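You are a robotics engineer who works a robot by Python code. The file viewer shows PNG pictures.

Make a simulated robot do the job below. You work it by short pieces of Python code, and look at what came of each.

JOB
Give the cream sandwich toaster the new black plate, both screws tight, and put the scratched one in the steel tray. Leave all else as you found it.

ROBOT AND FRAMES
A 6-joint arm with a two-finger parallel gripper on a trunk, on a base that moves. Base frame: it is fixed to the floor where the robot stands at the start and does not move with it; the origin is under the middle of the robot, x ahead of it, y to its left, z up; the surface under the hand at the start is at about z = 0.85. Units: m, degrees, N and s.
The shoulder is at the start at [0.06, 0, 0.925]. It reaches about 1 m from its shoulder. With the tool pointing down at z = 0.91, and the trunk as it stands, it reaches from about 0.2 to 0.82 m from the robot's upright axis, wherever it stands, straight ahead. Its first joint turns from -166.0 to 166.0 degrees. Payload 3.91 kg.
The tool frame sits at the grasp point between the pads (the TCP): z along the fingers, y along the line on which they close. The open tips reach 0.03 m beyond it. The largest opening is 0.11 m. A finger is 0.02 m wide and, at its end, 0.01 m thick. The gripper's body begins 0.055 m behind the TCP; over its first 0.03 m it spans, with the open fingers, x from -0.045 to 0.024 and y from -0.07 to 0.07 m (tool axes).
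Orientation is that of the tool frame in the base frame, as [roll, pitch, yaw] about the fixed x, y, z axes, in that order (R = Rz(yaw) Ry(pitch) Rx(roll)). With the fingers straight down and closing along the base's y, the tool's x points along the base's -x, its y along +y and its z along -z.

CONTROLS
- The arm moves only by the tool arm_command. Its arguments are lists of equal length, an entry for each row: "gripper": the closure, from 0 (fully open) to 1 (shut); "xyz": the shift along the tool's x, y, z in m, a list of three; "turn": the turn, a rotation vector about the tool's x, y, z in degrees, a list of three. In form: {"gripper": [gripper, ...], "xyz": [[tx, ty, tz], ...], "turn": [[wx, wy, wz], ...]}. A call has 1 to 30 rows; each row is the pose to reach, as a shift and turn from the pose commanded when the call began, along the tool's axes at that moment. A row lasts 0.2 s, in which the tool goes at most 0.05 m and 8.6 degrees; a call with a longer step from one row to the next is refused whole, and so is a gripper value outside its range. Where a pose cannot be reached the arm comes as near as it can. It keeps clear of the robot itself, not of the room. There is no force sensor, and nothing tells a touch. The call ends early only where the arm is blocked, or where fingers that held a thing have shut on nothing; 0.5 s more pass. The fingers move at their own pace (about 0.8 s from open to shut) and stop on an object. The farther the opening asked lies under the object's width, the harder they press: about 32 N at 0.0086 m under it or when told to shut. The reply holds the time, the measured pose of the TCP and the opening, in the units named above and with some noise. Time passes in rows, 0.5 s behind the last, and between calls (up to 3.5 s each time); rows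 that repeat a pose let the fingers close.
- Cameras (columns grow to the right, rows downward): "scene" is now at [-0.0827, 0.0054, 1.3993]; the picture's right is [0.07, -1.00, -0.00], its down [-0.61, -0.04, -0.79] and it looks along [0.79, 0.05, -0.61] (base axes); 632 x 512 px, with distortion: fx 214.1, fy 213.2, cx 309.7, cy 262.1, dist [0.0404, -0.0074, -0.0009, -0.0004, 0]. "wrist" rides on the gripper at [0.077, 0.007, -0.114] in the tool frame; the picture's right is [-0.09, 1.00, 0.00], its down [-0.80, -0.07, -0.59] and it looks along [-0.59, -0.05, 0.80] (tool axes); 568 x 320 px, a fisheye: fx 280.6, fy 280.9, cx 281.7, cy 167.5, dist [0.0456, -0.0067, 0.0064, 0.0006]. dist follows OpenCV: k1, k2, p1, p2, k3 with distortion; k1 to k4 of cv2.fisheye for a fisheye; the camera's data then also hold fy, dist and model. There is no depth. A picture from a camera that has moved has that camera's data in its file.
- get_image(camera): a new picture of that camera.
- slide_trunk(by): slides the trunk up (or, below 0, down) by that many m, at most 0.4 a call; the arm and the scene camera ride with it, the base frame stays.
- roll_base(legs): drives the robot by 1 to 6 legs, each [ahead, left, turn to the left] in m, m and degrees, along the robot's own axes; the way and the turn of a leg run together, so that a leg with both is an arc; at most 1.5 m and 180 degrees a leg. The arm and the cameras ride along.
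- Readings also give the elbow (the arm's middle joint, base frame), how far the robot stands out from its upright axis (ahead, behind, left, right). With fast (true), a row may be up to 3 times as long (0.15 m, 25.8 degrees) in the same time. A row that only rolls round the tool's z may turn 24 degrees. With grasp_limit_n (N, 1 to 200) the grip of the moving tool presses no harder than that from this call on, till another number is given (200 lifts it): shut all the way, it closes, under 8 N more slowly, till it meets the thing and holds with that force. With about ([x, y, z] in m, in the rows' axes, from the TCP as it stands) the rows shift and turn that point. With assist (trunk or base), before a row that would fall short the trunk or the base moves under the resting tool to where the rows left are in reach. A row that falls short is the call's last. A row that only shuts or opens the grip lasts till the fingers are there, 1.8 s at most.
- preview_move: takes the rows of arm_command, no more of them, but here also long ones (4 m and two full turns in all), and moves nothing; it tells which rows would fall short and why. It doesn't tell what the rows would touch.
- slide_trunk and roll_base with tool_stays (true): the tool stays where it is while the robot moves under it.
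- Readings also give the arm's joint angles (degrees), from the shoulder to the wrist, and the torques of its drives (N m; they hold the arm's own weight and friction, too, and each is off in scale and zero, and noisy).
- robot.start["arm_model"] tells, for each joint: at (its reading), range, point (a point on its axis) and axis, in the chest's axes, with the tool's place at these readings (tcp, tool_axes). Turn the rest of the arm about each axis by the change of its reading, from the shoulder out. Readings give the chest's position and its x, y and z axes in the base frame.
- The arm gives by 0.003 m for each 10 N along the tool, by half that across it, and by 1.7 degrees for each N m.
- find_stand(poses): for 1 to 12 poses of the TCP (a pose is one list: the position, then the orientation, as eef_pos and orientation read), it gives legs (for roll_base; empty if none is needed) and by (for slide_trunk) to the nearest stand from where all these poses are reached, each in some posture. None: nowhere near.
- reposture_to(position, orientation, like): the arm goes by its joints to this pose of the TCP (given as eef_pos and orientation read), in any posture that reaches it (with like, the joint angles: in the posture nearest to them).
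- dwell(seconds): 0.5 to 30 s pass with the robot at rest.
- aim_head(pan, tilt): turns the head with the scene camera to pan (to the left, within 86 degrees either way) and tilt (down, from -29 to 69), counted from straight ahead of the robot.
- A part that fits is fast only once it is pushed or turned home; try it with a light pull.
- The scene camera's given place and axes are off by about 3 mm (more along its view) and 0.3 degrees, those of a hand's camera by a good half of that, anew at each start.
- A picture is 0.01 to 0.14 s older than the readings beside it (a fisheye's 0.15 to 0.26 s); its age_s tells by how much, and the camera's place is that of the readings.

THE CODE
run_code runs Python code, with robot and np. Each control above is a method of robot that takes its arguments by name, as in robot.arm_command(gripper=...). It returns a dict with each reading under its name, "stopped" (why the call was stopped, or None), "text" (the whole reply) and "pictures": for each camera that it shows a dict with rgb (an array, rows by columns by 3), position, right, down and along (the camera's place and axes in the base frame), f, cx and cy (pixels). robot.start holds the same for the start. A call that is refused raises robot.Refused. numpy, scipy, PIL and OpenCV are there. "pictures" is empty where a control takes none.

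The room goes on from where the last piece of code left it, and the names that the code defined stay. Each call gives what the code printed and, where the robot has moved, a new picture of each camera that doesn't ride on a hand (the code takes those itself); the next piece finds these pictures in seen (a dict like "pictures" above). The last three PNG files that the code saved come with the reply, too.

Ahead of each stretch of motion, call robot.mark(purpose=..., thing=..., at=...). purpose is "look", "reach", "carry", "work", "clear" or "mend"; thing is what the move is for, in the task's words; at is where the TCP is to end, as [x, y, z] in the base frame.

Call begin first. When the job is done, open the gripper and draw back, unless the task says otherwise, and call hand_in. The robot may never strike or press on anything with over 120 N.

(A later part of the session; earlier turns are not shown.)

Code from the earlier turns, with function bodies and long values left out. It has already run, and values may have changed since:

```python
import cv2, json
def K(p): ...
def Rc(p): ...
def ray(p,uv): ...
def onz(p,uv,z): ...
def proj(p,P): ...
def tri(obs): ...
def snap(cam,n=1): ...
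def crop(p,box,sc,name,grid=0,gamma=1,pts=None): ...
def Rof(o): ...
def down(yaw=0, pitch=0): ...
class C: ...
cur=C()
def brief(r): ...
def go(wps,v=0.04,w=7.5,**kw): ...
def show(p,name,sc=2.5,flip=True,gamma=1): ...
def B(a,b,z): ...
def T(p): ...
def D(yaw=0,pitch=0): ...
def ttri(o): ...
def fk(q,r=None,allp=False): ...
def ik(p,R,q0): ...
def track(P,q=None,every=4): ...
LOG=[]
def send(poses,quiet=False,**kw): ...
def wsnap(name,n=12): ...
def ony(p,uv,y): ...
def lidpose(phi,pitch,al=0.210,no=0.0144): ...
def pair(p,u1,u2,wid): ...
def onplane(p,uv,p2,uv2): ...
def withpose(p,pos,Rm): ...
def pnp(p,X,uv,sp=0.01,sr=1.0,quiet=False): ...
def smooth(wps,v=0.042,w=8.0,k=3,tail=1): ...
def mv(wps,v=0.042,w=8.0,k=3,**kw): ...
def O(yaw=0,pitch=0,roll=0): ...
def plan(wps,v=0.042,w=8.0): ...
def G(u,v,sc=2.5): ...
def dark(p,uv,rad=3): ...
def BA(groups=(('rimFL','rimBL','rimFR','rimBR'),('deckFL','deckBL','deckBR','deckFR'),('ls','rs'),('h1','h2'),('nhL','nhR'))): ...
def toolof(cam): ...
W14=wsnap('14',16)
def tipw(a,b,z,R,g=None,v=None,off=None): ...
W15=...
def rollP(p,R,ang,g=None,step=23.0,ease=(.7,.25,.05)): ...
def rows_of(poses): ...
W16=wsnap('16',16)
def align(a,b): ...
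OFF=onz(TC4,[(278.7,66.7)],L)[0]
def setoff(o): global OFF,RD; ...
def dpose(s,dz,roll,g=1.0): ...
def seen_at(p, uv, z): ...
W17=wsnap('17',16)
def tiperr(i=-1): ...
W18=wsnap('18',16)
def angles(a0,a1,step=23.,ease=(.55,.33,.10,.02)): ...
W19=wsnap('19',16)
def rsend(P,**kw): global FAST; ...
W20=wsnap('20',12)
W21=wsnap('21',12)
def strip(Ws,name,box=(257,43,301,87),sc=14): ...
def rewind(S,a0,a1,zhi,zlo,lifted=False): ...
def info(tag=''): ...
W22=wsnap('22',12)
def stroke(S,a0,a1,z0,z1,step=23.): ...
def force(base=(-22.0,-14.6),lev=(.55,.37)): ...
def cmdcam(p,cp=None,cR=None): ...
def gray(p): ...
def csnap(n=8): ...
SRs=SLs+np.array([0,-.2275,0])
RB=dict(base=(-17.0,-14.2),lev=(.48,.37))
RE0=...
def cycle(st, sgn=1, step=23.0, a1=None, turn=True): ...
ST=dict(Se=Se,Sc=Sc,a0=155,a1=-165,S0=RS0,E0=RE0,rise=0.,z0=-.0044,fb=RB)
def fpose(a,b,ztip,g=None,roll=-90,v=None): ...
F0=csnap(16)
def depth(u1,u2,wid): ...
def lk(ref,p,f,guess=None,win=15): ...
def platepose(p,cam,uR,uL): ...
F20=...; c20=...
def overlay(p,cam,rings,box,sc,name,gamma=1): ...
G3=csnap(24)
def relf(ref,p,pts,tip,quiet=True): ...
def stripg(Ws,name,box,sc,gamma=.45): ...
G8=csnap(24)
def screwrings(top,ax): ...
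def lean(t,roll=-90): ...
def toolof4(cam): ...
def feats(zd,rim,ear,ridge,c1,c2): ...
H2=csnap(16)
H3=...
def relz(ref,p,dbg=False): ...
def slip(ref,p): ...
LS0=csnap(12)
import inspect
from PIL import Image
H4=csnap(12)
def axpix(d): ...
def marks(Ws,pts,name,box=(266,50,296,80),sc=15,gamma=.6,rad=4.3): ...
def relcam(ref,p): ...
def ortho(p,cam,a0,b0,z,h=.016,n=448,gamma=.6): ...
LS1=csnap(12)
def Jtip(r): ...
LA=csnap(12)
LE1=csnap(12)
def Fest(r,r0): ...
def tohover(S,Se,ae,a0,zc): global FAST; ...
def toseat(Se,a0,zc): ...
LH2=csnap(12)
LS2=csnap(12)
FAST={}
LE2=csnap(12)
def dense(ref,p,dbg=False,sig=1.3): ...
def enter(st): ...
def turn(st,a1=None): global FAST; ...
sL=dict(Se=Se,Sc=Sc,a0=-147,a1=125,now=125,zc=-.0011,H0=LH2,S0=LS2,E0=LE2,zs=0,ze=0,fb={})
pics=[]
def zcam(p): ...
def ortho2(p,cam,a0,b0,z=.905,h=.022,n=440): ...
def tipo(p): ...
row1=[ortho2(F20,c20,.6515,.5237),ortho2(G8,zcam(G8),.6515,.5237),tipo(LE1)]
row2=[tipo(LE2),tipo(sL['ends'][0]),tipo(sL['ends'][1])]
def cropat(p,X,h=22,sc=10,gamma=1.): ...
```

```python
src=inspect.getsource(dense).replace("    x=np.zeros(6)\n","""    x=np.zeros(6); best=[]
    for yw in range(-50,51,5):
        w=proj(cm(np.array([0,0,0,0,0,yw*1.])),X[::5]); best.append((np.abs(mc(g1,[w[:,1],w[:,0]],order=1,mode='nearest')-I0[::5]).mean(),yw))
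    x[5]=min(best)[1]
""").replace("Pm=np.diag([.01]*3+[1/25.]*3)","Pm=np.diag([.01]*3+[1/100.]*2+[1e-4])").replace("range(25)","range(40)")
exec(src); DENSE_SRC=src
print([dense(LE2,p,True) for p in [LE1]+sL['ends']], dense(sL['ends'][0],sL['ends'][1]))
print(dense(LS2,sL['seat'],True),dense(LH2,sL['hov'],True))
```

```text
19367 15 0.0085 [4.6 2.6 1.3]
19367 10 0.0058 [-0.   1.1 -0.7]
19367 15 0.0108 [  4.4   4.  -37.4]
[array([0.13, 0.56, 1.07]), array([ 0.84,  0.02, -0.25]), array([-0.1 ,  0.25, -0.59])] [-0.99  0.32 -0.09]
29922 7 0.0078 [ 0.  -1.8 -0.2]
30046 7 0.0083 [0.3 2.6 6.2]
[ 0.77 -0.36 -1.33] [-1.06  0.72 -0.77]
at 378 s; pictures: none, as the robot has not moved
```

```python
def tipS():
    t=T(cur.p+cur.R.apply(OFF)); return np.array([t[0],t[1],.9085]),t[2]-.9085
def stroke2(S,a0,a1,z1,step=23.,ease=(.45,.35,.16,.04)):
    S0,z0=tipS(); A=angles(a0,a1,step,ease); P=[]
    for a in A:
        f=(a-a0)/(a1-a0); k=min(1,abs(a-a0)/min(90,abs(a1-a0))); zl=z1+.0008*(a1-a)/360; z00=z1+.0008*(a1-a0)/360
        P.append(dpose(S0+(S-S0)*k,zl+(z0-z00)*(1-k),a))
    return P
exec(inspect.getsource(turn).replace("stroke(st['Sc'],st['now'],a1,st['zc'],z1)","stroke2(st['Sc'],st['now'],a1,z1)"))
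exec(inspect.getsource(enter).replace("/1e3*.8","/1e3*.5").replace("c*.6","c*0"))
sL['Se']=np.array([.6526,.5237,.9085]); sL['Sc']=np.array([.6517,.5234,.9085]); sL['zc']=-.0020; sL['ze']=-.59
s=enter(sL)
if s=='ok': s=turn(sL)
print(s); info()
marks([sL['hov'],sL['seat'],sL['end']],[(280.7,63.2),(280.7,64.3),(280.7,64.3)],'w.png')
```

```text
hover [-1.78  0.89 -3.49] seat [ 0.77 -0.02 -1.91] F 9.4 end [-0.41 -0.96 -2.35] F 2.5 tau [-1.16, -0.77, -0.08] slip [ 0.16 -0.42] gap 0.0292 t 386.2
ok
 t 386.2 tip z 0.9064 err [-2.2  1.4  1. ] [-1.3  0.4  0.1] tau [-1.02, -20.04, 0.71, -14.54, -1.16, -0.77, -0.08] q6 161.0 gap 0.0292
at 386 s; pictures: scene, w.png
```

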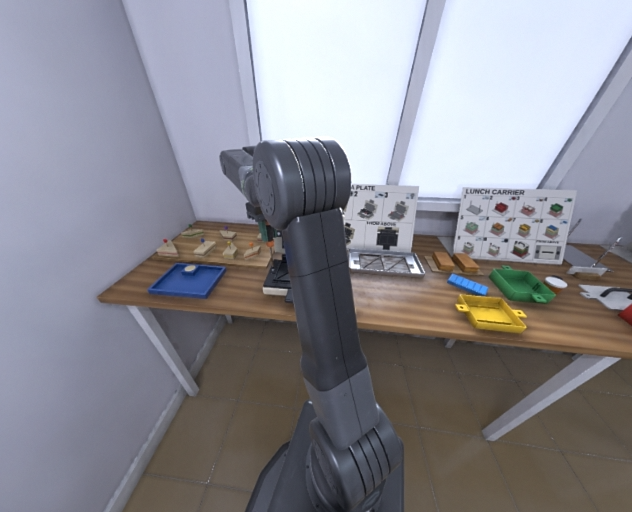

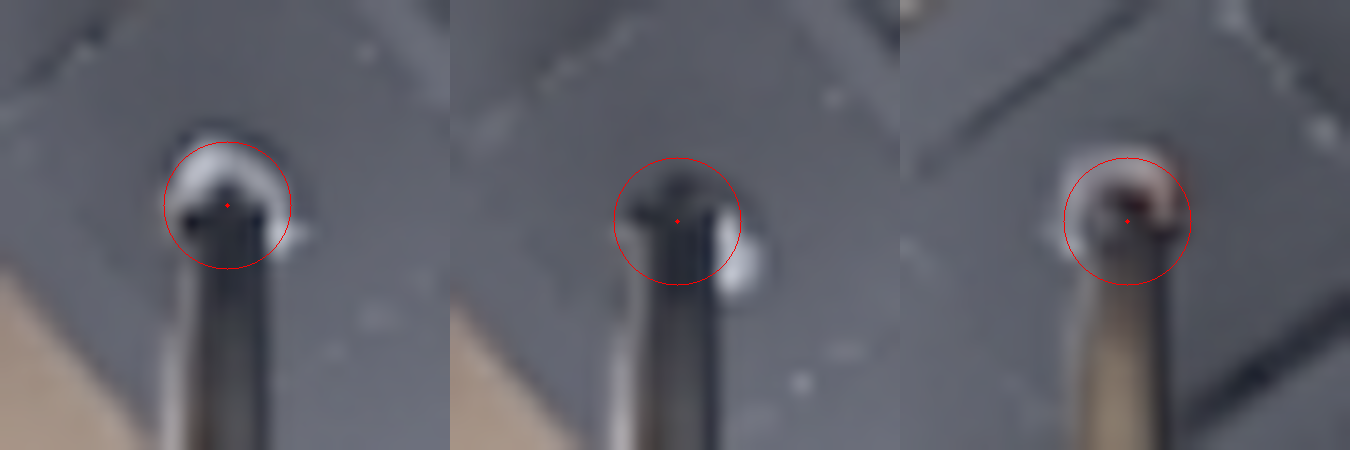

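```python
for i,(cp,cR,r) in enumerate(LOG):
    if 72<r['time_s']<231:
        P,RR=fk(r['joint angles'],r); tq=r['joint torques']
        print(r['time_s'],'cmd',round(cp[2]*1e3-163,1),'z',round((P[2]+r['eef_pos'][2])*500-163,1),'q6',r['joint angles'][6],'tq6',tq[6],r['finger_gap'])
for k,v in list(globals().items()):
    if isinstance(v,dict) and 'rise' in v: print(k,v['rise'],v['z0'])
```

```text
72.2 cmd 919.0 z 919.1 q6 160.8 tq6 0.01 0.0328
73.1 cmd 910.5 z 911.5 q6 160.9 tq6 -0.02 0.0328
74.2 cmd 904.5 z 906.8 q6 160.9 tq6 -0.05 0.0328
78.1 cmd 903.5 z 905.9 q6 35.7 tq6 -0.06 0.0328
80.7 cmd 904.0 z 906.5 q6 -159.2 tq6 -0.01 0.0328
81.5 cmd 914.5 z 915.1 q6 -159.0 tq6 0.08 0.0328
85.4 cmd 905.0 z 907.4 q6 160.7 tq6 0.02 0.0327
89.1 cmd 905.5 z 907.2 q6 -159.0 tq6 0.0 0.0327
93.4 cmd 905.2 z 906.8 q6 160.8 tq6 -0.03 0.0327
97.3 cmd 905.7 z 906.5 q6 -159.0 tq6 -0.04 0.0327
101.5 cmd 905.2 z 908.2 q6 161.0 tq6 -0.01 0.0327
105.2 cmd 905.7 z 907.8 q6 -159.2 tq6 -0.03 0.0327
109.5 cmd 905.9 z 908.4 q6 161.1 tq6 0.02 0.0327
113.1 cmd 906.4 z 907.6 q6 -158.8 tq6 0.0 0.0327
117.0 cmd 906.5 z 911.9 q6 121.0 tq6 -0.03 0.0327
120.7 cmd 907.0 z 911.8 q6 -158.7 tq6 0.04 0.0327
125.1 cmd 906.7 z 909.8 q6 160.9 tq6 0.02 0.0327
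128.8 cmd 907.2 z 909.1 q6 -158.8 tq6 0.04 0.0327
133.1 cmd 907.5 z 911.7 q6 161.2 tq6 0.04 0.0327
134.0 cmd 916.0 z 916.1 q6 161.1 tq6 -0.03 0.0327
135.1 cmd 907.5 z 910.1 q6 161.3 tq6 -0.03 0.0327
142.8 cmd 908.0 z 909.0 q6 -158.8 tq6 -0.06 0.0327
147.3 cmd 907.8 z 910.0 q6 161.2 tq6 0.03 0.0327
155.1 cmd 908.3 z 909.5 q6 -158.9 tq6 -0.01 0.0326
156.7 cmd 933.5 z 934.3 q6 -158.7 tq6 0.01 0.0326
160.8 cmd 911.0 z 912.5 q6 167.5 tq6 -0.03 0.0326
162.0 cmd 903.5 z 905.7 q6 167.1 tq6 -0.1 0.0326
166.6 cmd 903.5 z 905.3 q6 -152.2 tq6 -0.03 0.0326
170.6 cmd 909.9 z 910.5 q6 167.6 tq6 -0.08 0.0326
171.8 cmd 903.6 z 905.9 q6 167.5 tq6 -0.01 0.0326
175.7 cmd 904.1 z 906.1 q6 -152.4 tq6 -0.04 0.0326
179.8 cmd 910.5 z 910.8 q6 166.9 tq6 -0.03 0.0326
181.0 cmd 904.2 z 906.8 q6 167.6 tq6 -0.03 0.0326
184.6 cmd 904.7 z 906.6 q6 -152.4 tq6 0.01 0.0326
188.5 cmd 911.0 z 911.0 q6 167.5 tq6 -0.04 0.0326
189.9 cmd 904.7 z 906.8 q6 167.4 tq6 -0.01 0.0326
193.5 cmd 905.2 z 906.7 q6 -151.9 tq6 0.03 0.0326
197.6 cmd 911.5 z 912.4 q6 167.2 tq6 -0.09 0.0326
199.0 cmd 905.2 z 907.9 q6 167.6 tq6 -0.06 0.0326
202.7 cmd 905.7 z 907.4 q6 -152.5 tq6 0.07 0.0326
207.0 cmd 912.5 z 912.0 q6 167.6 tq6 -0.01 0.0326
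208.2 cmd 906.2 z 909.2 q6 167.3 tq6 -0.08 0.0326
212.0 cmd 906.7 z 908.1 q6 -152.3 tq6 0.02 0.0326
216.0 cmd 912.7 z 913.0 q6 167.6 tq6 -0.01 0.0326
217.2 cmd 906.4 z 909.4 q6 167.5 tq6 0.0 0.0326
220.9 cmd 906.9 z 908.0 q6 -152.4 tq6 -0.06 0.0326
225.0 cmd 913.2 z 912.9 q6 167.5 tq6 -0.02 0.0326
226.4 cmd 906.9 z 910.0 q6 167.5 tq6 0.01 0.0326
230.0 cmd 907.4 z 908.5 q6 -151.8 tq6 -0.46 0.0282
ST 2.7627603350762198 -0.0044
at 386 s; pictures: none, as the robot has not moved
```

```python
def reenter(st,a0=None):
    global FAST
    a0=st['a0'] if a0 is None else a0
    zc=st['zc']+.0003; S=tipS()[0]; Se=st['Se']; ae=st['now']; zhi=zc+.0095; A=angles(ae,a0,23.5,(.7,.3))
    P=[dpose(S,zhi-.004,ae),dpose(S,zhi,ae)]+[dpose(S+(Se-S)*(a-ae)/(a0-ae),zhi,a) for a in A[:-1]]+[dpose(Se,zc+z,a0) for z in (.0085,.0066,.0045,.002,.0003,0)]
    r=rsend(P,quiet=True); FAST={}; st['now']=a0
    p=csnap(); st['seat']=p; z=dense(st['S0'],p) if a0==st['a0'] else np.zeros(3); e1,e2=tiperr()
    print(' seat',z,'F',round(force(**st['fb']),1),'z',round((.9085+zc)*1e3+(e1[2]+e2[2])/2,1),r['joint torques'][4:])
    if r['stopped'] or z[2]-st['zs']>1.0 or np.hypot(*z[:2])>2.0: return 'miss'
    st['zs']=z[2]; return 'ok'
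sL['zc']=-.0036
s=reenter(sL); print(s)
if s=='ok': s=turn(sL,-10)
print(s); info()
marks([sL['ends'][-2],sL['seat'],sL['end']],[(280.7,64.3)]*3,'w.png')
```

```text
seat [ 0.42  0.22 -2.23] F 9.1 z 907.8 [-0.86, -0.46, 0.02]
ok
 end None F 8.2 tau [-0.66, -0.72, 0.05] slip [ 0.06 -0.26] gap 0.0292 t 392.5
ok
 t 392.5 tip z 0.9078 err [-1.6  0.8  3.5] [-0.2 -0.6  3. ] tau [-1.59, -17.61, 0.75, -11.42, -0.66, -0.72, 0.05] q6 26.1 gap 0.0292
at 393 s; pictures: scene, w.png
```

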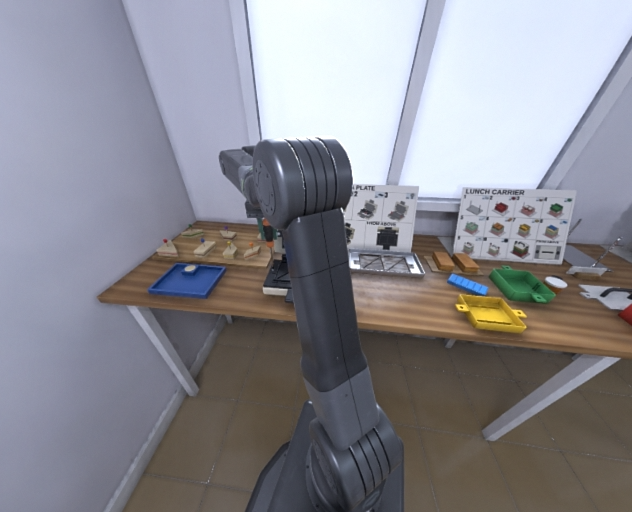

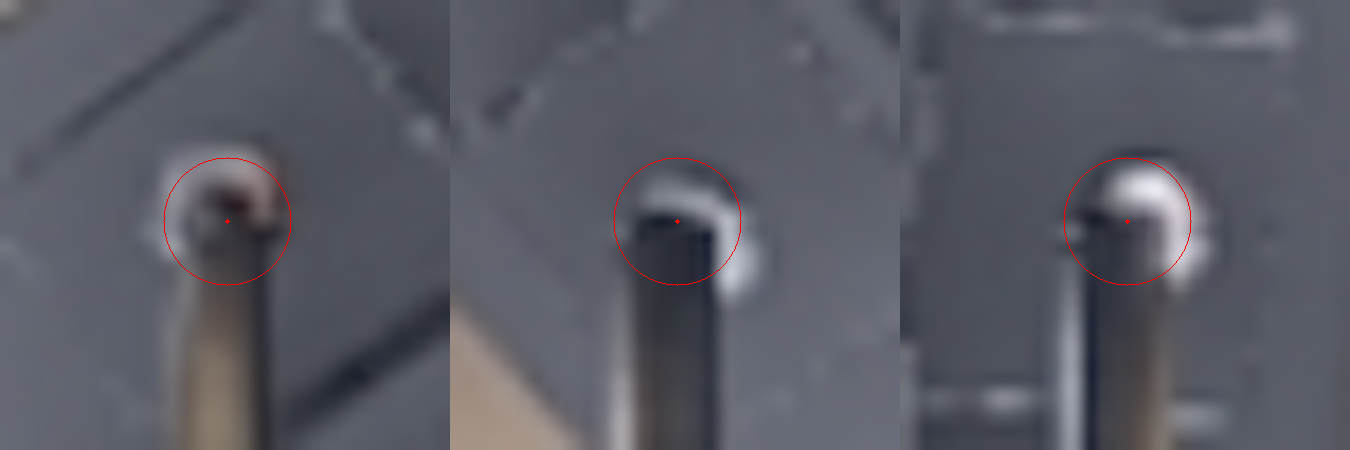

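```python
def steps(st,step=22.5,lim=.2,a1=None,n=99):
    a1=st['a1'] if a1 is None else a1
    while st['now']<a1-1 and n>0:
        n-=1; a=min(a1,st['now']+step); st['zc']-=.0008*(a-st['now'])/360
        r=send([dpose(st['Sc'],st['zc'],a)],quiet=True); st['now']=a; tq=r['joint torques']; e1,e2=tiperr()
        print(round(a),'z',round((.9085+st['zc'])*1e3+(e1[2]+e2[2])/2,1),'F',round(force(**st['fb']),1),tq[4:],'q6',r['joint angles'][6],r['finger_gap'],r['time_s'])
        if r['stopped']: return 'stopped'
        if abs(tq[6])>lim: return 'torque'
        if abs(r['finger_gap']-.0292)>.0004: return 'gap'
    return 'ok'
sL['zc']+=.0003
s=steps(sL); p=csnap(); print(s,slip(LE2,p))
if sL['now']==125: print(dense(LE2,p,True))
marks([sL['seat'],sL['end'],p],[(280.7,64.3)]*3,'w.png'); LE6=p
```

```text
12 z 908.0 F 7.0 [-0.73, -0.96, -0.02] q6 48.6 0.0292 393.4
35 z 908.0 F 7.9 [-1.12, -0.45, -0.03] q6 71.0 0.0292 393.9
58 z 907.9 F 8.4 [-1.36, -0.49, -0.06] q6 93.2 0.0292 394.5
80 z 907.8 F 7.9 [-1.08, -0.28, 0.01] q6 115.9 0.0292 395.4
102 z 907.5 F 10.2 [-0.89, -0.7, -0.11] q6 138.4 0.0292 395.9
125 z 907.2 F 11.0 [-1.02, -0.24, -0.04] q6 160.8 0.0292 396.5
ok [ 0.42 -0.22 -0.97 -0.34]
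19367 31 0.0124 [ 3.4 -0.9 78.6]
[ 0.55  0.44 -2.32]
at 397 s; pictures: scene, w.png
```

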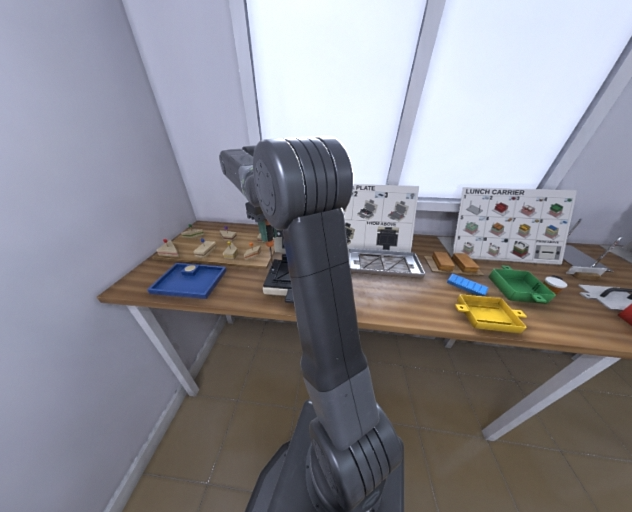

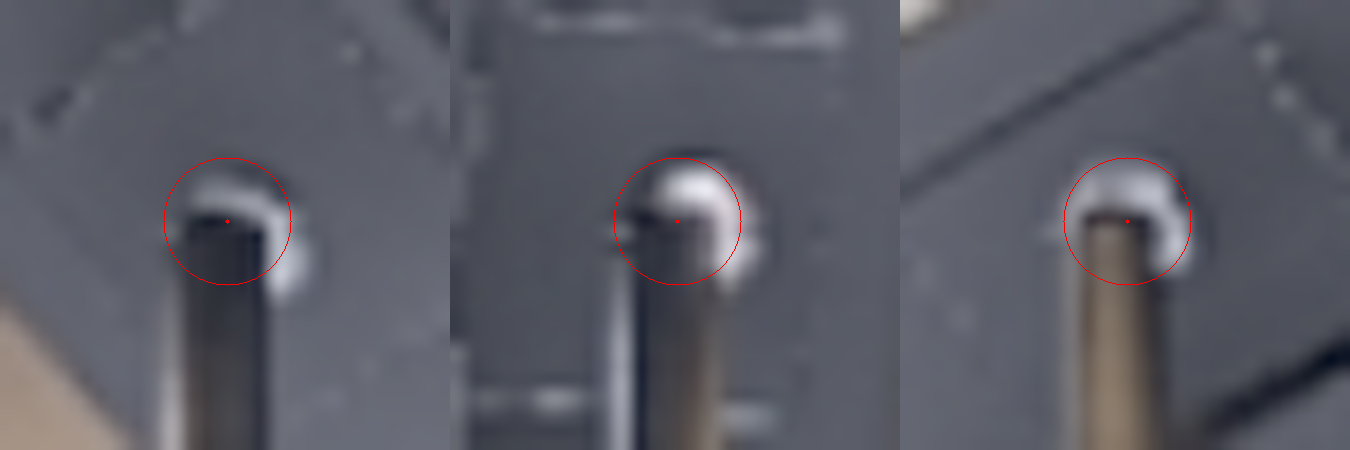

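```python
sL['zc']=-.0036
s=reenter(sL); print(s)
if s=='ok': s=steps(sL)
p=csnap(); print(s,slip(LE2,p))
if sL['now']==125: print(dense(LE2,p,True))
marks([LE6,sL['seat'],p],[(280.7,64.3)]*3,'w.png'); LE7=p
```

```text
seat [-2.76  1.23 -5.05] F 4.9 z 905.4 [-1.72, -0.5, -0.03]
miss
miss [ 0.14 -0.4  -0.49  0.41]
at 401 s; pictures: scene, w.png
```

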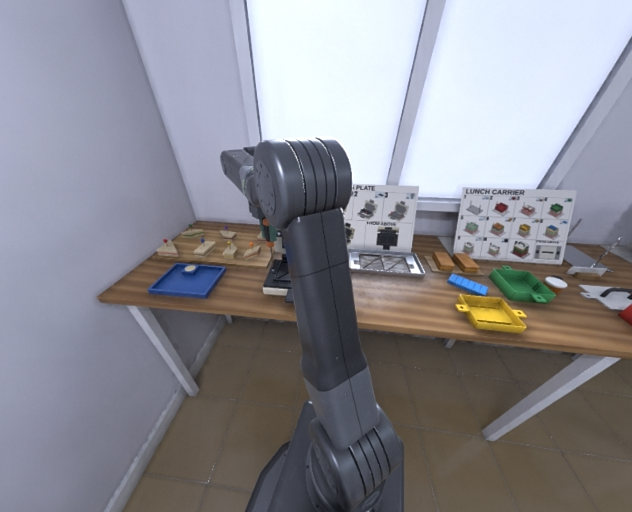

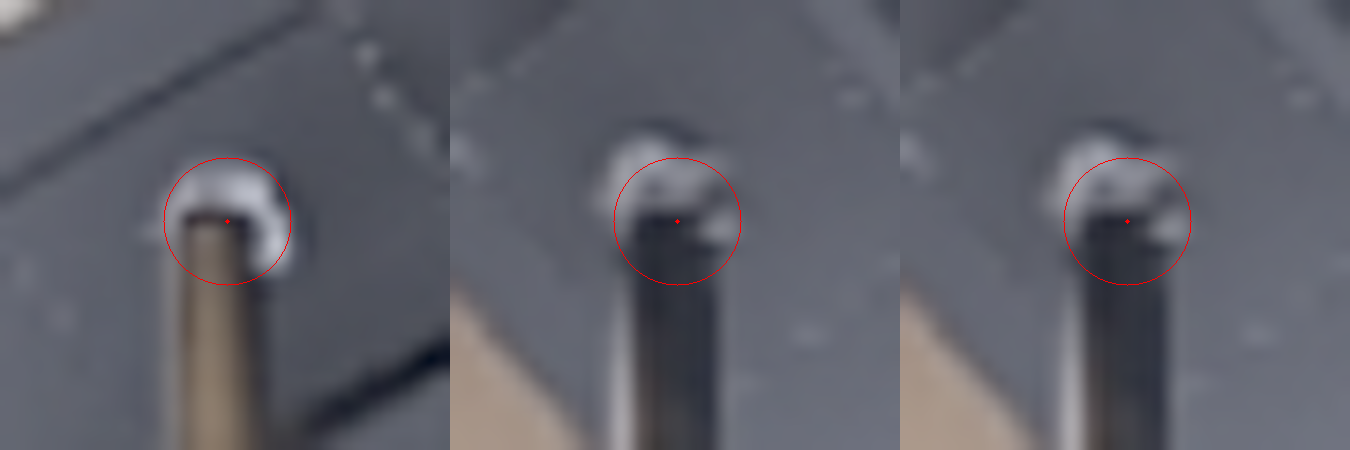

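```python
LS7=sL['seat']
marks([W14,W15,W16,H2,H3],[(280.7,64.3)]*5,'w.png',box=(266,50,296,86),sc=9,gamma=.8)
marks([W19,W20,W22,RE0,ST['seat']],[(280.7,64.3)]*5,'x.png',box=(266,50,296,86),sc=9,gamma=.8)
marks([H4,LS0,LS1,sL['ends'][2],LE6,LS7],[(280.7,64.3)]*6,'s.png',box=(258,50,302,125),sc=5,gamma=.8)
```

```text
at 401 s; pictures: w.png, x.png, s.png
```

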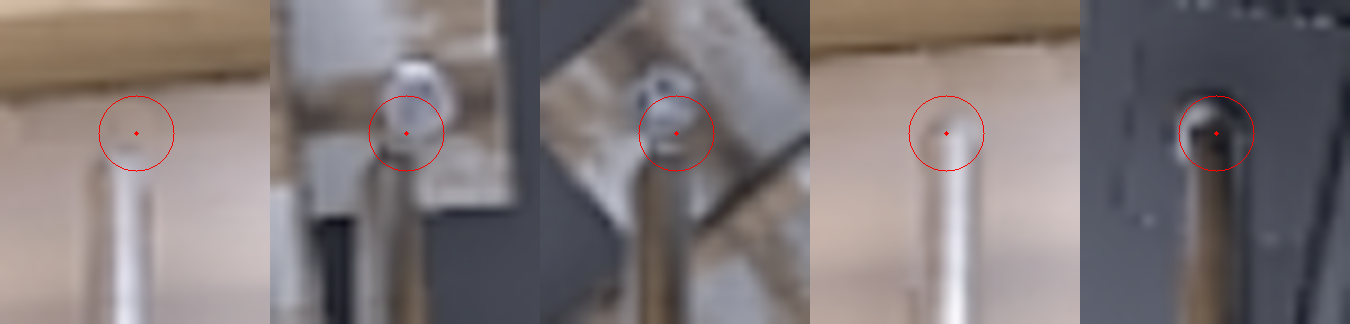

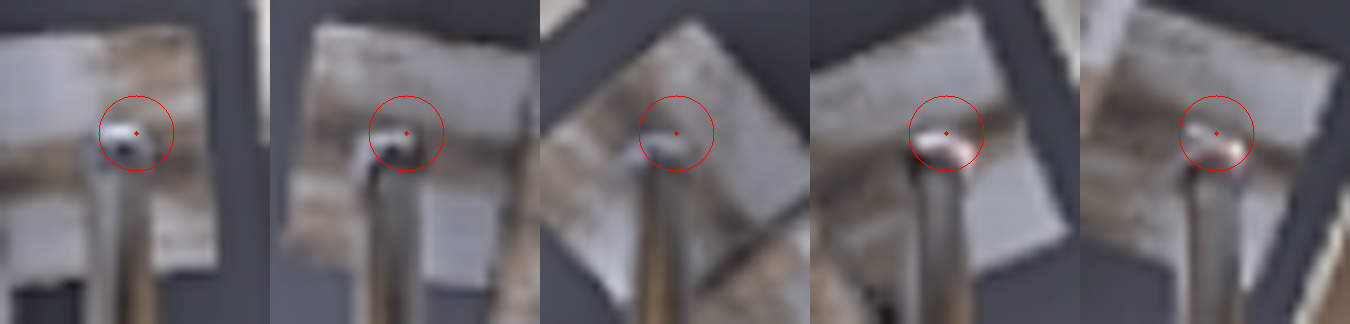

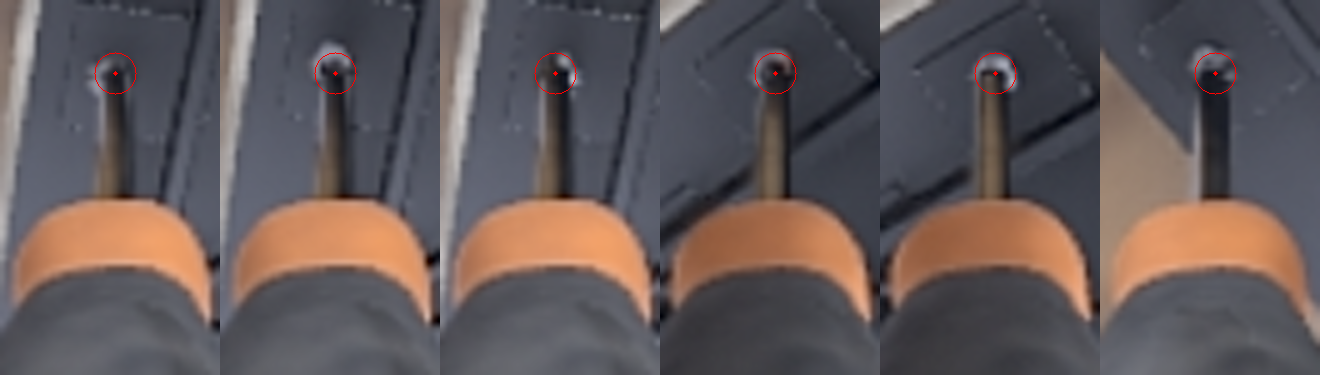

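```python
setoff([.0015,-.0003,.163]); sL['Sc']=np.array([.6518,.5234,.9085]); sL['zc']=-.0048
r=send([dpose(sL['Sc'],sL['zc'],-139)],quiet=True); sL['now']=-139; info()
s=steps(sL,step=22) if abs(r['joint torques'][6])<.2 else 'torque'
p=csnap(); print(s,slip(LE2,p))
marks([LE6,LS7,p],[(280.3,63.2)]*3,'w.png'); LE7=p
```

```text
t 401.4 tip z 0.9054 err [-1.6  2.7  1.2] [0.2 1.7 2.3] tau [-1.26, -17.42, 0.67, -10.82, -0.97, 0.19, 0.0] q6 -103.2 gap 0.0292
-117 z 904.5 F 6.6 [-1.23, 0.11, -0.08] q6 -81.1 0.0292 402.0
-95 z 904.0 F 7.1 [-0.8, -0.28, -0.04] q6 -59.0 0.0292 402.6
-73 z 904.4 F 7.6 [-1.12, -0.12, -0.02] q6 -37.3 0.0292 403.1
-51 z 903.9 F 4.7 [-1.21, -0.04, 0.03] q6 -14.9 0.0292 403.9
-29 z 903.7 F 1.0 [-0.91, -0.23, -0.11] q6 7.1 0.0292 404.5
-7 z 904.4 F 1.0 [-1.38, -0.06, 0.0] q6 29.1 0.0292 405.4
15 z 904.6 F 0.2 [-1.35, -0.06, -0.01] q6 51.0 0.0292 406.2
37 z 904.4 F 3.3 [-0.64, -0.33, -0.09] q6 73.4 0.0292 406.9
59 z 904.3 F 4.2 [-1.08, -0.62, -0.06] q6 95.4 0.0292 407.5
81 z 904.0 F 3.9 [-0.98, -0.64, -0.04] q6 117.2 0.0292 408.1
103 z 904.6 F 2.8 [-1.34, -0.87, 0.01] q6 139.2 0.0292 408.9
125 z 903.8 F 4.0 [-1.2, -0.56, -0.01] q6 161.1 0.0292 409.4
ok [ 0.34 -0.49 -1.11 -0.89]
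at 409 s; pictures: scene, w.png
```

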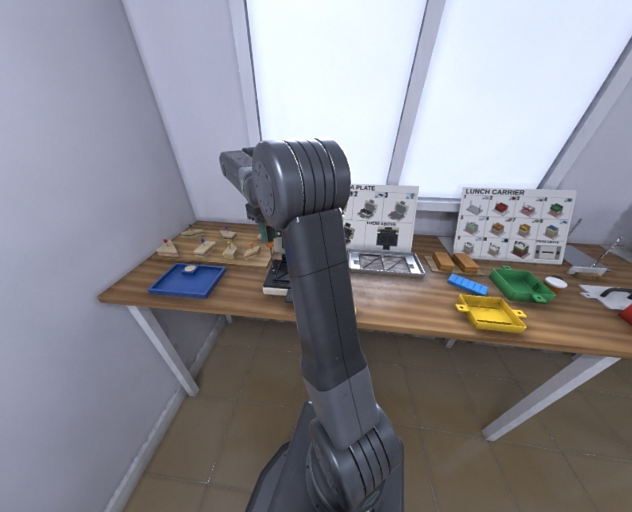

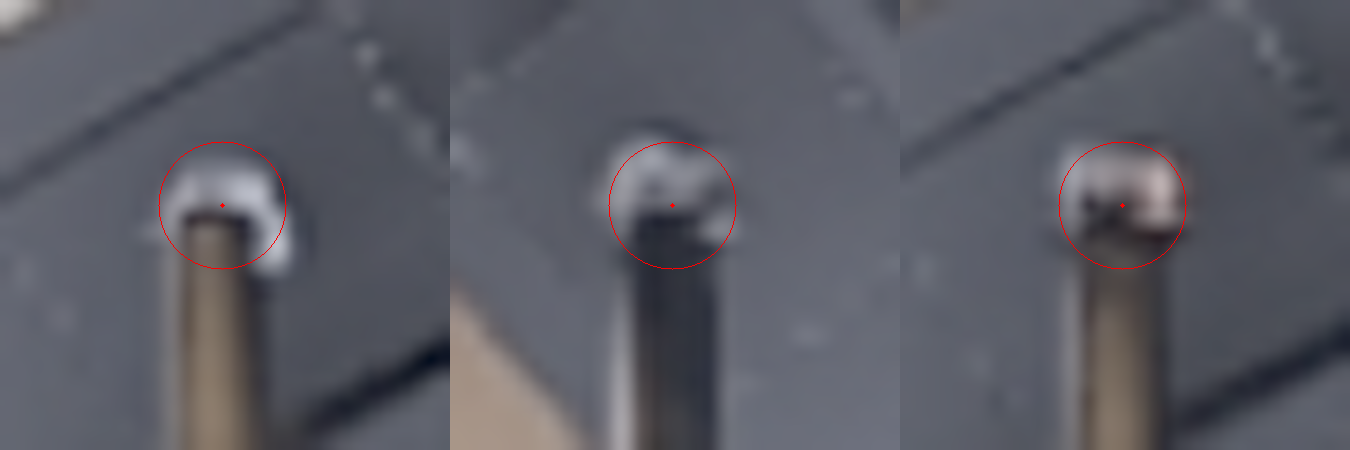

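```python
sL['Se']=np.array([.6525,.5238,.9085]); sL['Sc']=np.array([.6517,.5232,.9085]); sL['zc']=-.0068; sL['S0']=LS7; sL['zs']=0
s=reenter(sL); print(s)
LS8=sL['seat']
marks([LE7,LS7,LS8],[(280.3,63.2)]*3,'w.png'); print(slip(LE2,LS8))
```

```text
seat [ 0.12 -0.31 -1.51] F 5.2 z 903.5 [-1.13, -0.37, 0.05]
ok
[ 0.01 -0.57 -0.57  0.53]
at 414 s; pictures: scene, w.png
```

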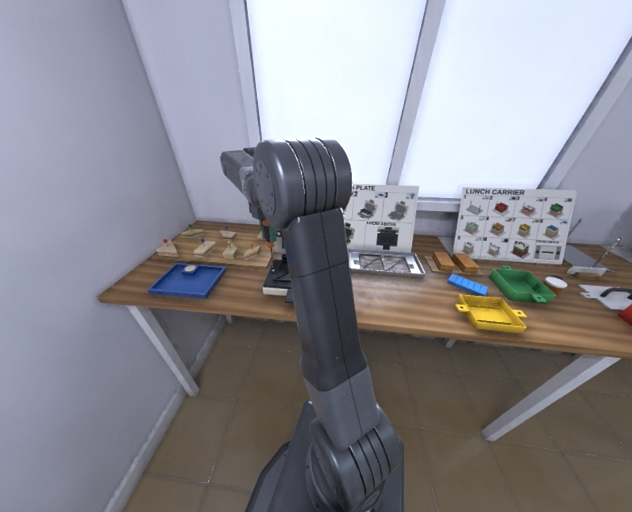

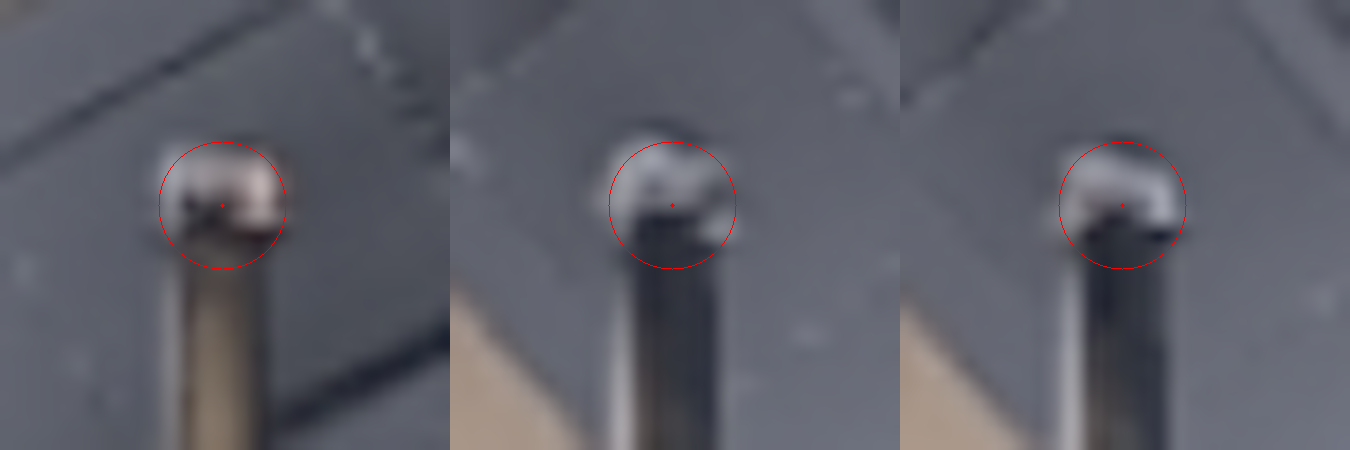

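```python
sL['S0']=LS8; sL['zs']=0; sL['zc']=-.0072
r=send([dpose(sL['Sc'],sL['zc'],-139)],quiet=True); sL['now']=-139; info()
s=steps(sL,step=22,lim=.15) if abs(r['joint torques'][6])<.2 else 'torque'
p=csnap(); print(s,slip(LE2,p))
if sL['now']==125: print(dense(LE7,p,True))
marks([LE7,LS8,p],[(280.3,63.2)]*3,'w.png'); LE8=p
```

```text
t 414.2 tip z 0.9038 err [-1.2  2.2  2.9] [0.5 1.6 2.1] tau [-0.91, -18.47, 0.5, -10.65, -0.96, -0.26, -0.12] q6 -103.3 gap 0.0292
-117 z 903.6 F 8.7 [-0.65, -0.28, -0.01] q6 -81.4 0.0292 414.9
-95 z 903.8 F 7.9 [-0.89, -0.38, -0.04] q6 -59.3 0.0292 415.6
-73 z 904.2 F 7.5 [-0.58, -0.56, 0.0] q6 -37.0 0.0292 416.3
-51 z 904.2 F 8.2 [-0.91, -0.05, -0.03] q6 -14.9 0.0292 416.9
-29 z 904.3 F 8.1 [-0.91, -0.58, 0.0] q6 7.1 0.0292 417.6
-7 z 904.2 F 5.9 [-0.68, -0.48, 0.14] q6 29.0 0.0292 418.4
15 z 903.9 F 8.8 [-0.44, -0.27, 0.38] q6 50.6 0.0292 418.9
torque [ 0.11 -0.46 -0.5   0.65]
at 419 s; pictures: scene, w.png
```

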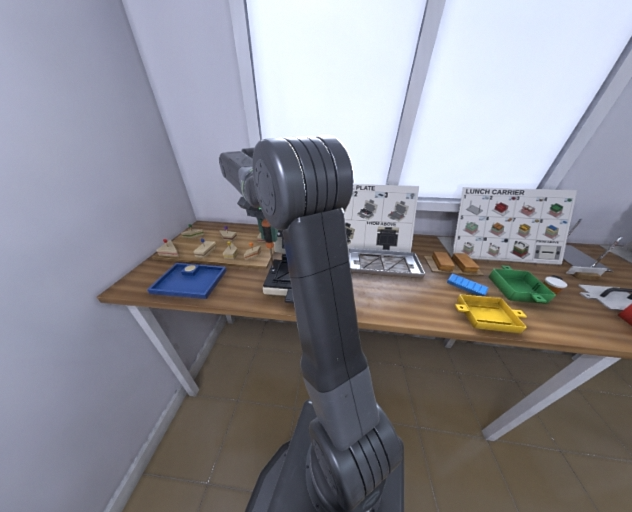

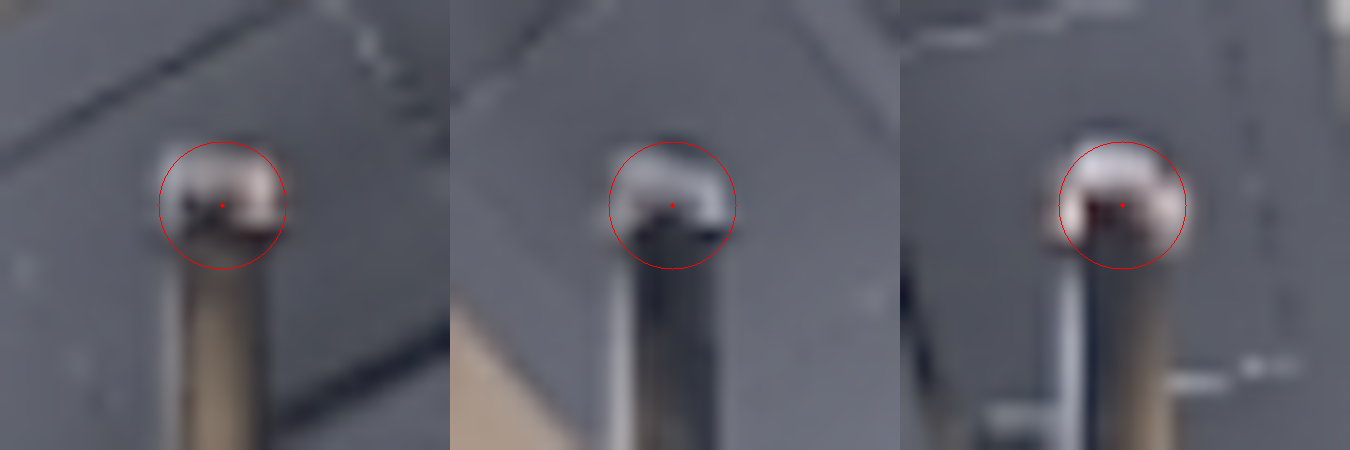

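```python
sL['zc']-=.0008
s=steps(sL,step=8,lim=.55,n=2)
p=csnap(); print(s,slip(LE8,p)); LT1=p
marks([LE8,p],[(280.3,63.2)]*2,'w.png',box=(225,50,335,210),sc=4,gamma=.8)
```

```text
23 z 904.0 F 11.2 [-0.24, -0.43, 0.41] q6 58.4 0.0292 419.6
31 z 904.1 F 10.7 [-0.11, -0.47, 0.42] q6 66.3 0.0292 420.3
ok [-0.11 -0.03  0.21 -0.08]
at 420 s; pictures: scene, w.png
```

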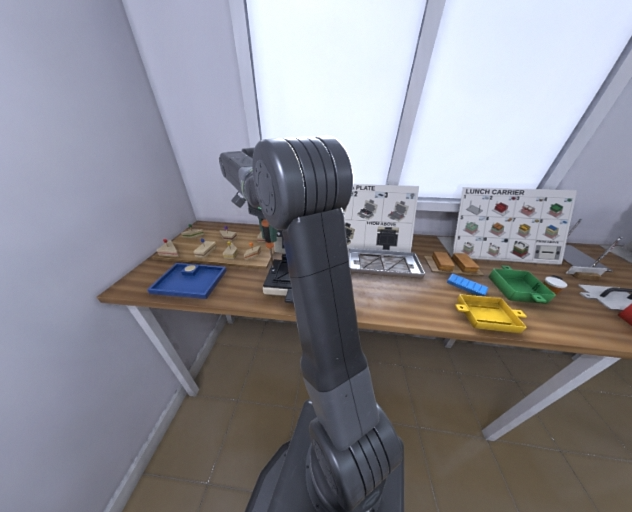

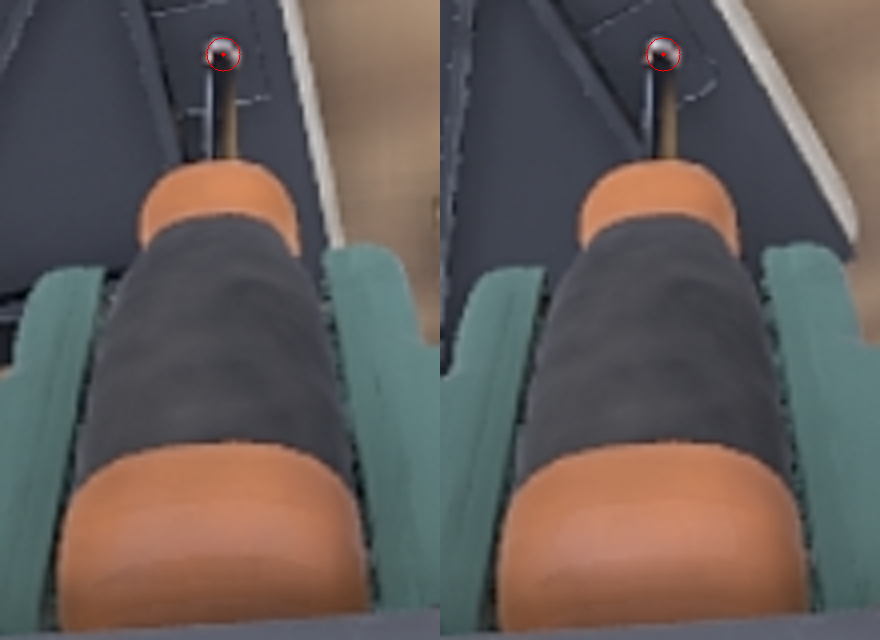

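```python
def tighten(st,ref,n=3,lim=.62,step=8):
    for i in range(n):
        s=steps(st,step=step,lim=lim,n=1); p=csnap(4); sl=slip(ref,p); print('   slip',sl)
        if s!='ok' or abs(sl[:2]).max()>1.2: break
    return s,csnap()
s,LT2=tighten(sL,LE8); print(s)
marks([LT1,LT2],[(280.3,63.2)]*2,'w.png',box=(225,50,335,210),sc=4,gamma=.8)
marks([LE8,LT1,LT2],[(280.3,63.2)]*3,'s.png')
```

```text
39 z 904.1 F 10.8 [-0.75, -0.32, 0.52] q6 74.1 0.0292 420.9
   slip [-0.05 -0.08  0.3  -0.02]
47 z 903.7 F 7.9 [-0.94, -0.5, 0.58] q6 81.9 0.0292 421.5
   slip [-0.03 -0.08  0.49 -0.11]
55 z 903.4 F 8.2 [-0.74, -0.2, 0.38] q6 90.4 0.0289 422.1
   slip [ 0.1  -0.33 -0.11  0.02]
ok
at 422 s; pictures: scene, w.png, s.png
```

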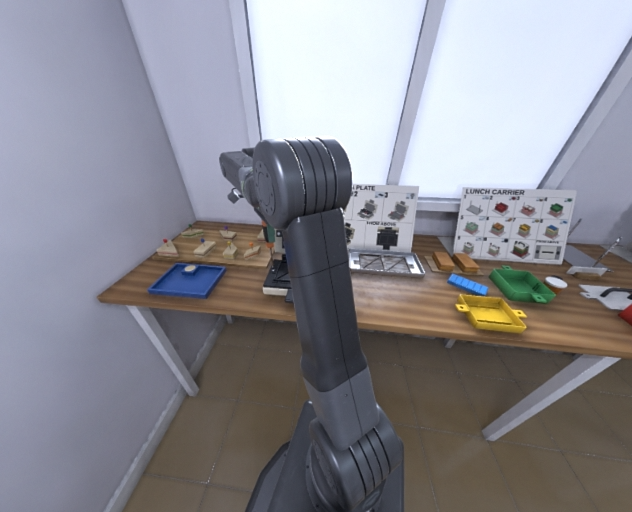

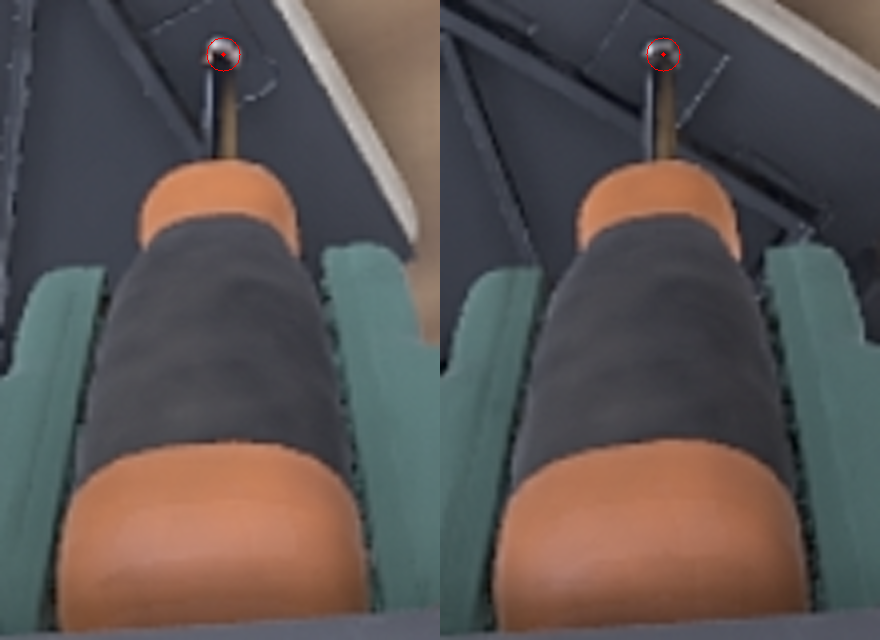

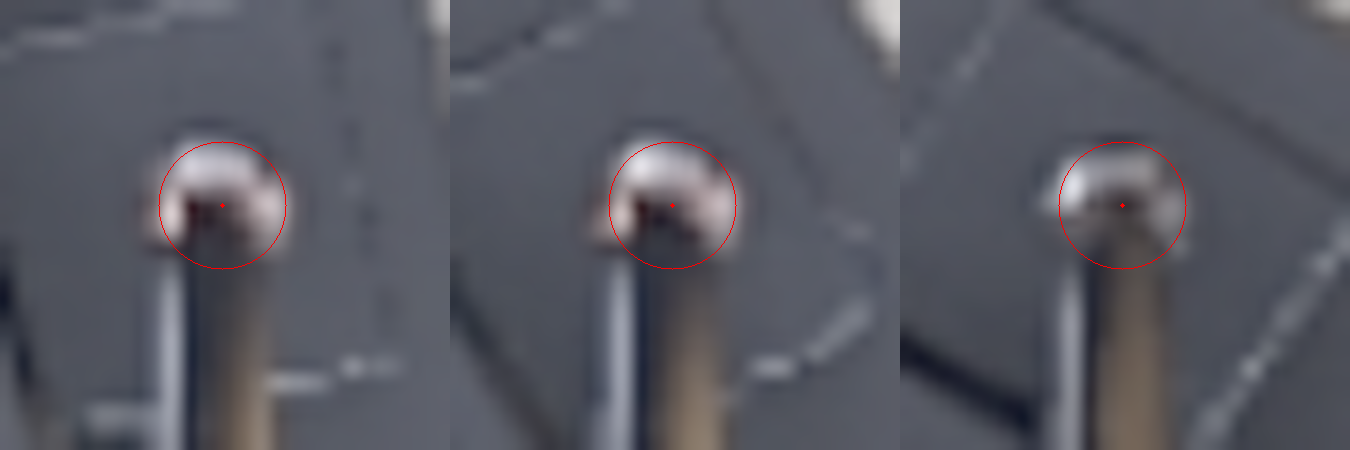

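```python
print(RB,SRs)
SeR=np.array([.6530,.2963,.9085]); ScL=sL['Sc']
robot.mark(purpose='reach',thing='right screw',at=dpose(SeR,.0045,-147)[0].tolist())
P=[dpose(ScL,-.006,52),dpose(ScL,-.001,52),dpose(ScL,.008,52),dpose(ScL,.02,48)]
n=22
for i in range(1,n+1):
    f=i/n; s_=f*f*(3-2*f); P.append(dpose(ScL+(SeR-ScL)*s_,.02+.012*np.sin(np.pi*f**.8)-.004*f,48-8.3*i))
P+=[dpose(SeR,.0125,-142),dpose(SeR,.009,-146.5),dpose(SeR,.0049,-147),dpose(SeR,.0045,-147)]
print(len(P)); print(robot.preview_move(**rows_of(P))['text'][:300])
r=send(P,quiet=True); RH1=csnap(12); info('hover'); print(r['stopped'],slip(LT2,RH1))
marks([LS8,LH2,RH1],[(280.2,63.2),(280.2,61.8),(280.2,61.8)],'w.png')
Image.fromarray(np.hstack([tipo(RH1),cv2.resize(RH1['rgb'],(781,440),interpolation=cv2.INTER_CUBIC)])).save('s.png')
```

```text
{'base': (-17.0, -14.2), 'lev': (0.48, 0.37)} [0.6519 0.2964 0.9085]
30
every row is in reach
hover t 428.2 tip z 0.914 err [-0.7  2.1  0.9] [1.7 1.9 1.2] tau [-1.12, -17.4, 0.69, -14.51, -1.55, -0.15, 0.07] q6 -134.4 gap 0.0289
None [ 0.5   0.36 -0.82 -0.41]
at 428 s; pictures: scene, w.png, s.png
```

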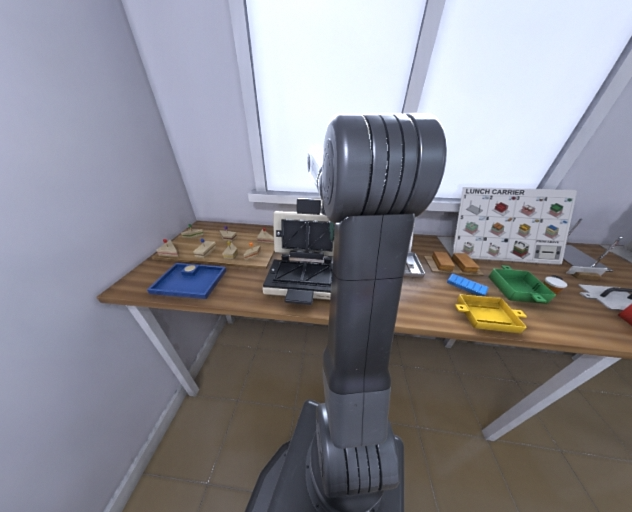

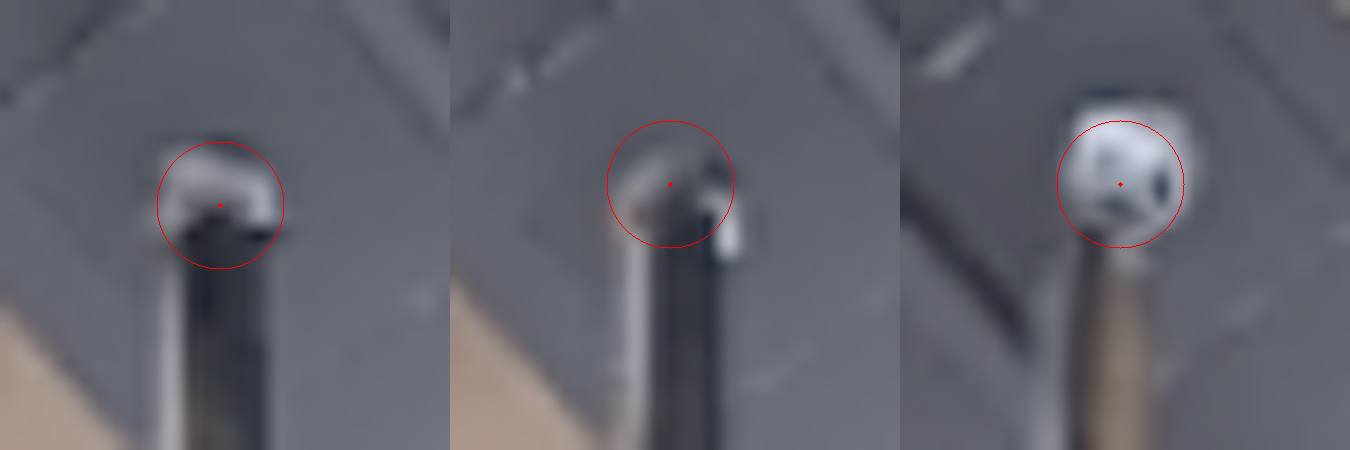

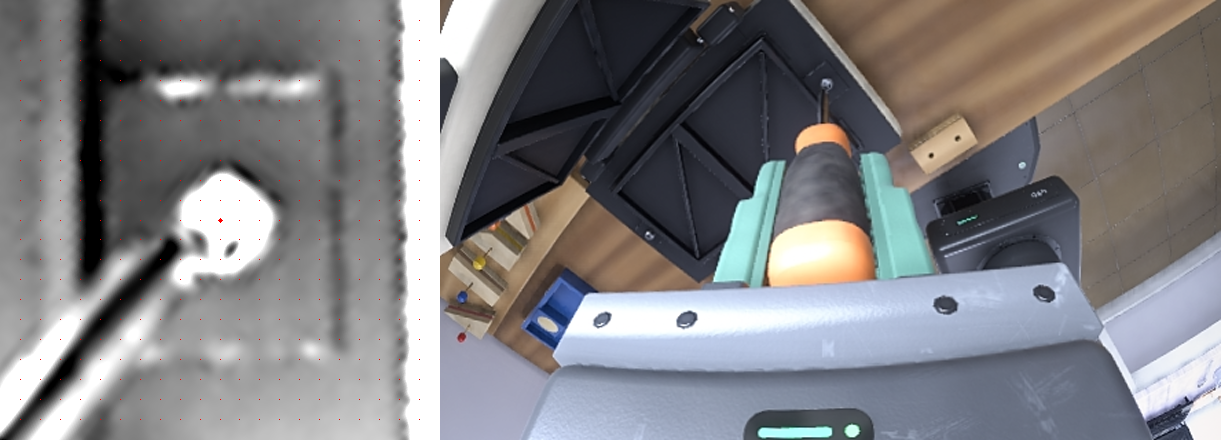

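```python
def hfeat(p):
    im=p['rgb'].astype(float); o=(im[...,0]-im[...,2]); 
    def edge(prof,x0):
        d=np.abs(np.diff(prof)); d=np.clip(d-.25*d.max(),0,None); return x0+.5+(d*np.arange(len(d))).sum()/d.sum()
    f=dict(ringtop=edge(o[85:96,274:285].mean(1),85),ringbot=edge(o[98:110,274:285].mean(1),98),butt=edge(o[155:168,272:286].mean(1),155),
      ringL=edge(o[100:108,254:267].mean(0),254),ringR=edge(o[102:110,294:306].mean(0),294),buttL=edge(o[185:200,233:246].mean(0),233),buttR=edge(o[185:200,309:322].mean(0),309))
    return np.array([f['ringtop'],f['ringbot'],f['butt'],(f['ringL']+f['ringR'])/2,(f['buttL']+f['buttR'])/2,f['ringR']-f['ringL'],f['buttR']-f['buttL']]).round(2)
for n in ['H4','LS0','LH2','LE2','LE6','LS7','LE7','LS8','LE8','LT1','LT2','RH1','W16','W20']: print(n,hfeat(globals()[n]))
marks([LS8,LT2,RH1],[None]*3,'w.png',box=(255,48,305,118),sc=9,gamma=.8)
```

```text
H4 [ 89.77 102.89 160.63 279.85 278.14  38.26  77.35]
LS0 [ 89.78 102.89 160.67 279.83 278.1   38.36  77.3 ]
LH2 [ 89.7  102.87 160.52 279.87 276.87  37.85  77.15]
LE2 [ 89.72 102.83 160.83 279.38 277.62  38.58  76.59]
LE6 [ 89.95 102.93 160.64 279.11 277.59  38.48  76.26]
LS7 [ 90.04 103.11 160.38 279.44 277.27  38.05  77.25]
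LE7 [ 90.1  103.12 160.37 279.1  277.5   38.43  76.32]
LS8 [ 90.12 103.16 160.14 279.46 277.32  37.89  77.48]
LE8 [ 90.08 103.07 160.41 279.22 277.68  38.56  76.95]
LT1 [ 90.04 103.11 160.36 279.21 277.64  38.46  76.85]
LT2 [ 90.3  103.18 159.9  278.96 277.25  38.64  77.35]
RH1 [ 89.52 102.95 159.06 277.75 276.2   39.52  78.83]
W16 [ 93.51 106.49 162.25 278.76 278.06  38.78  78.33]
W20 [ 93.64 106.75 162.02 279.39 278.8   37.22  79.22]
at 428 s; pictures: w.png
```

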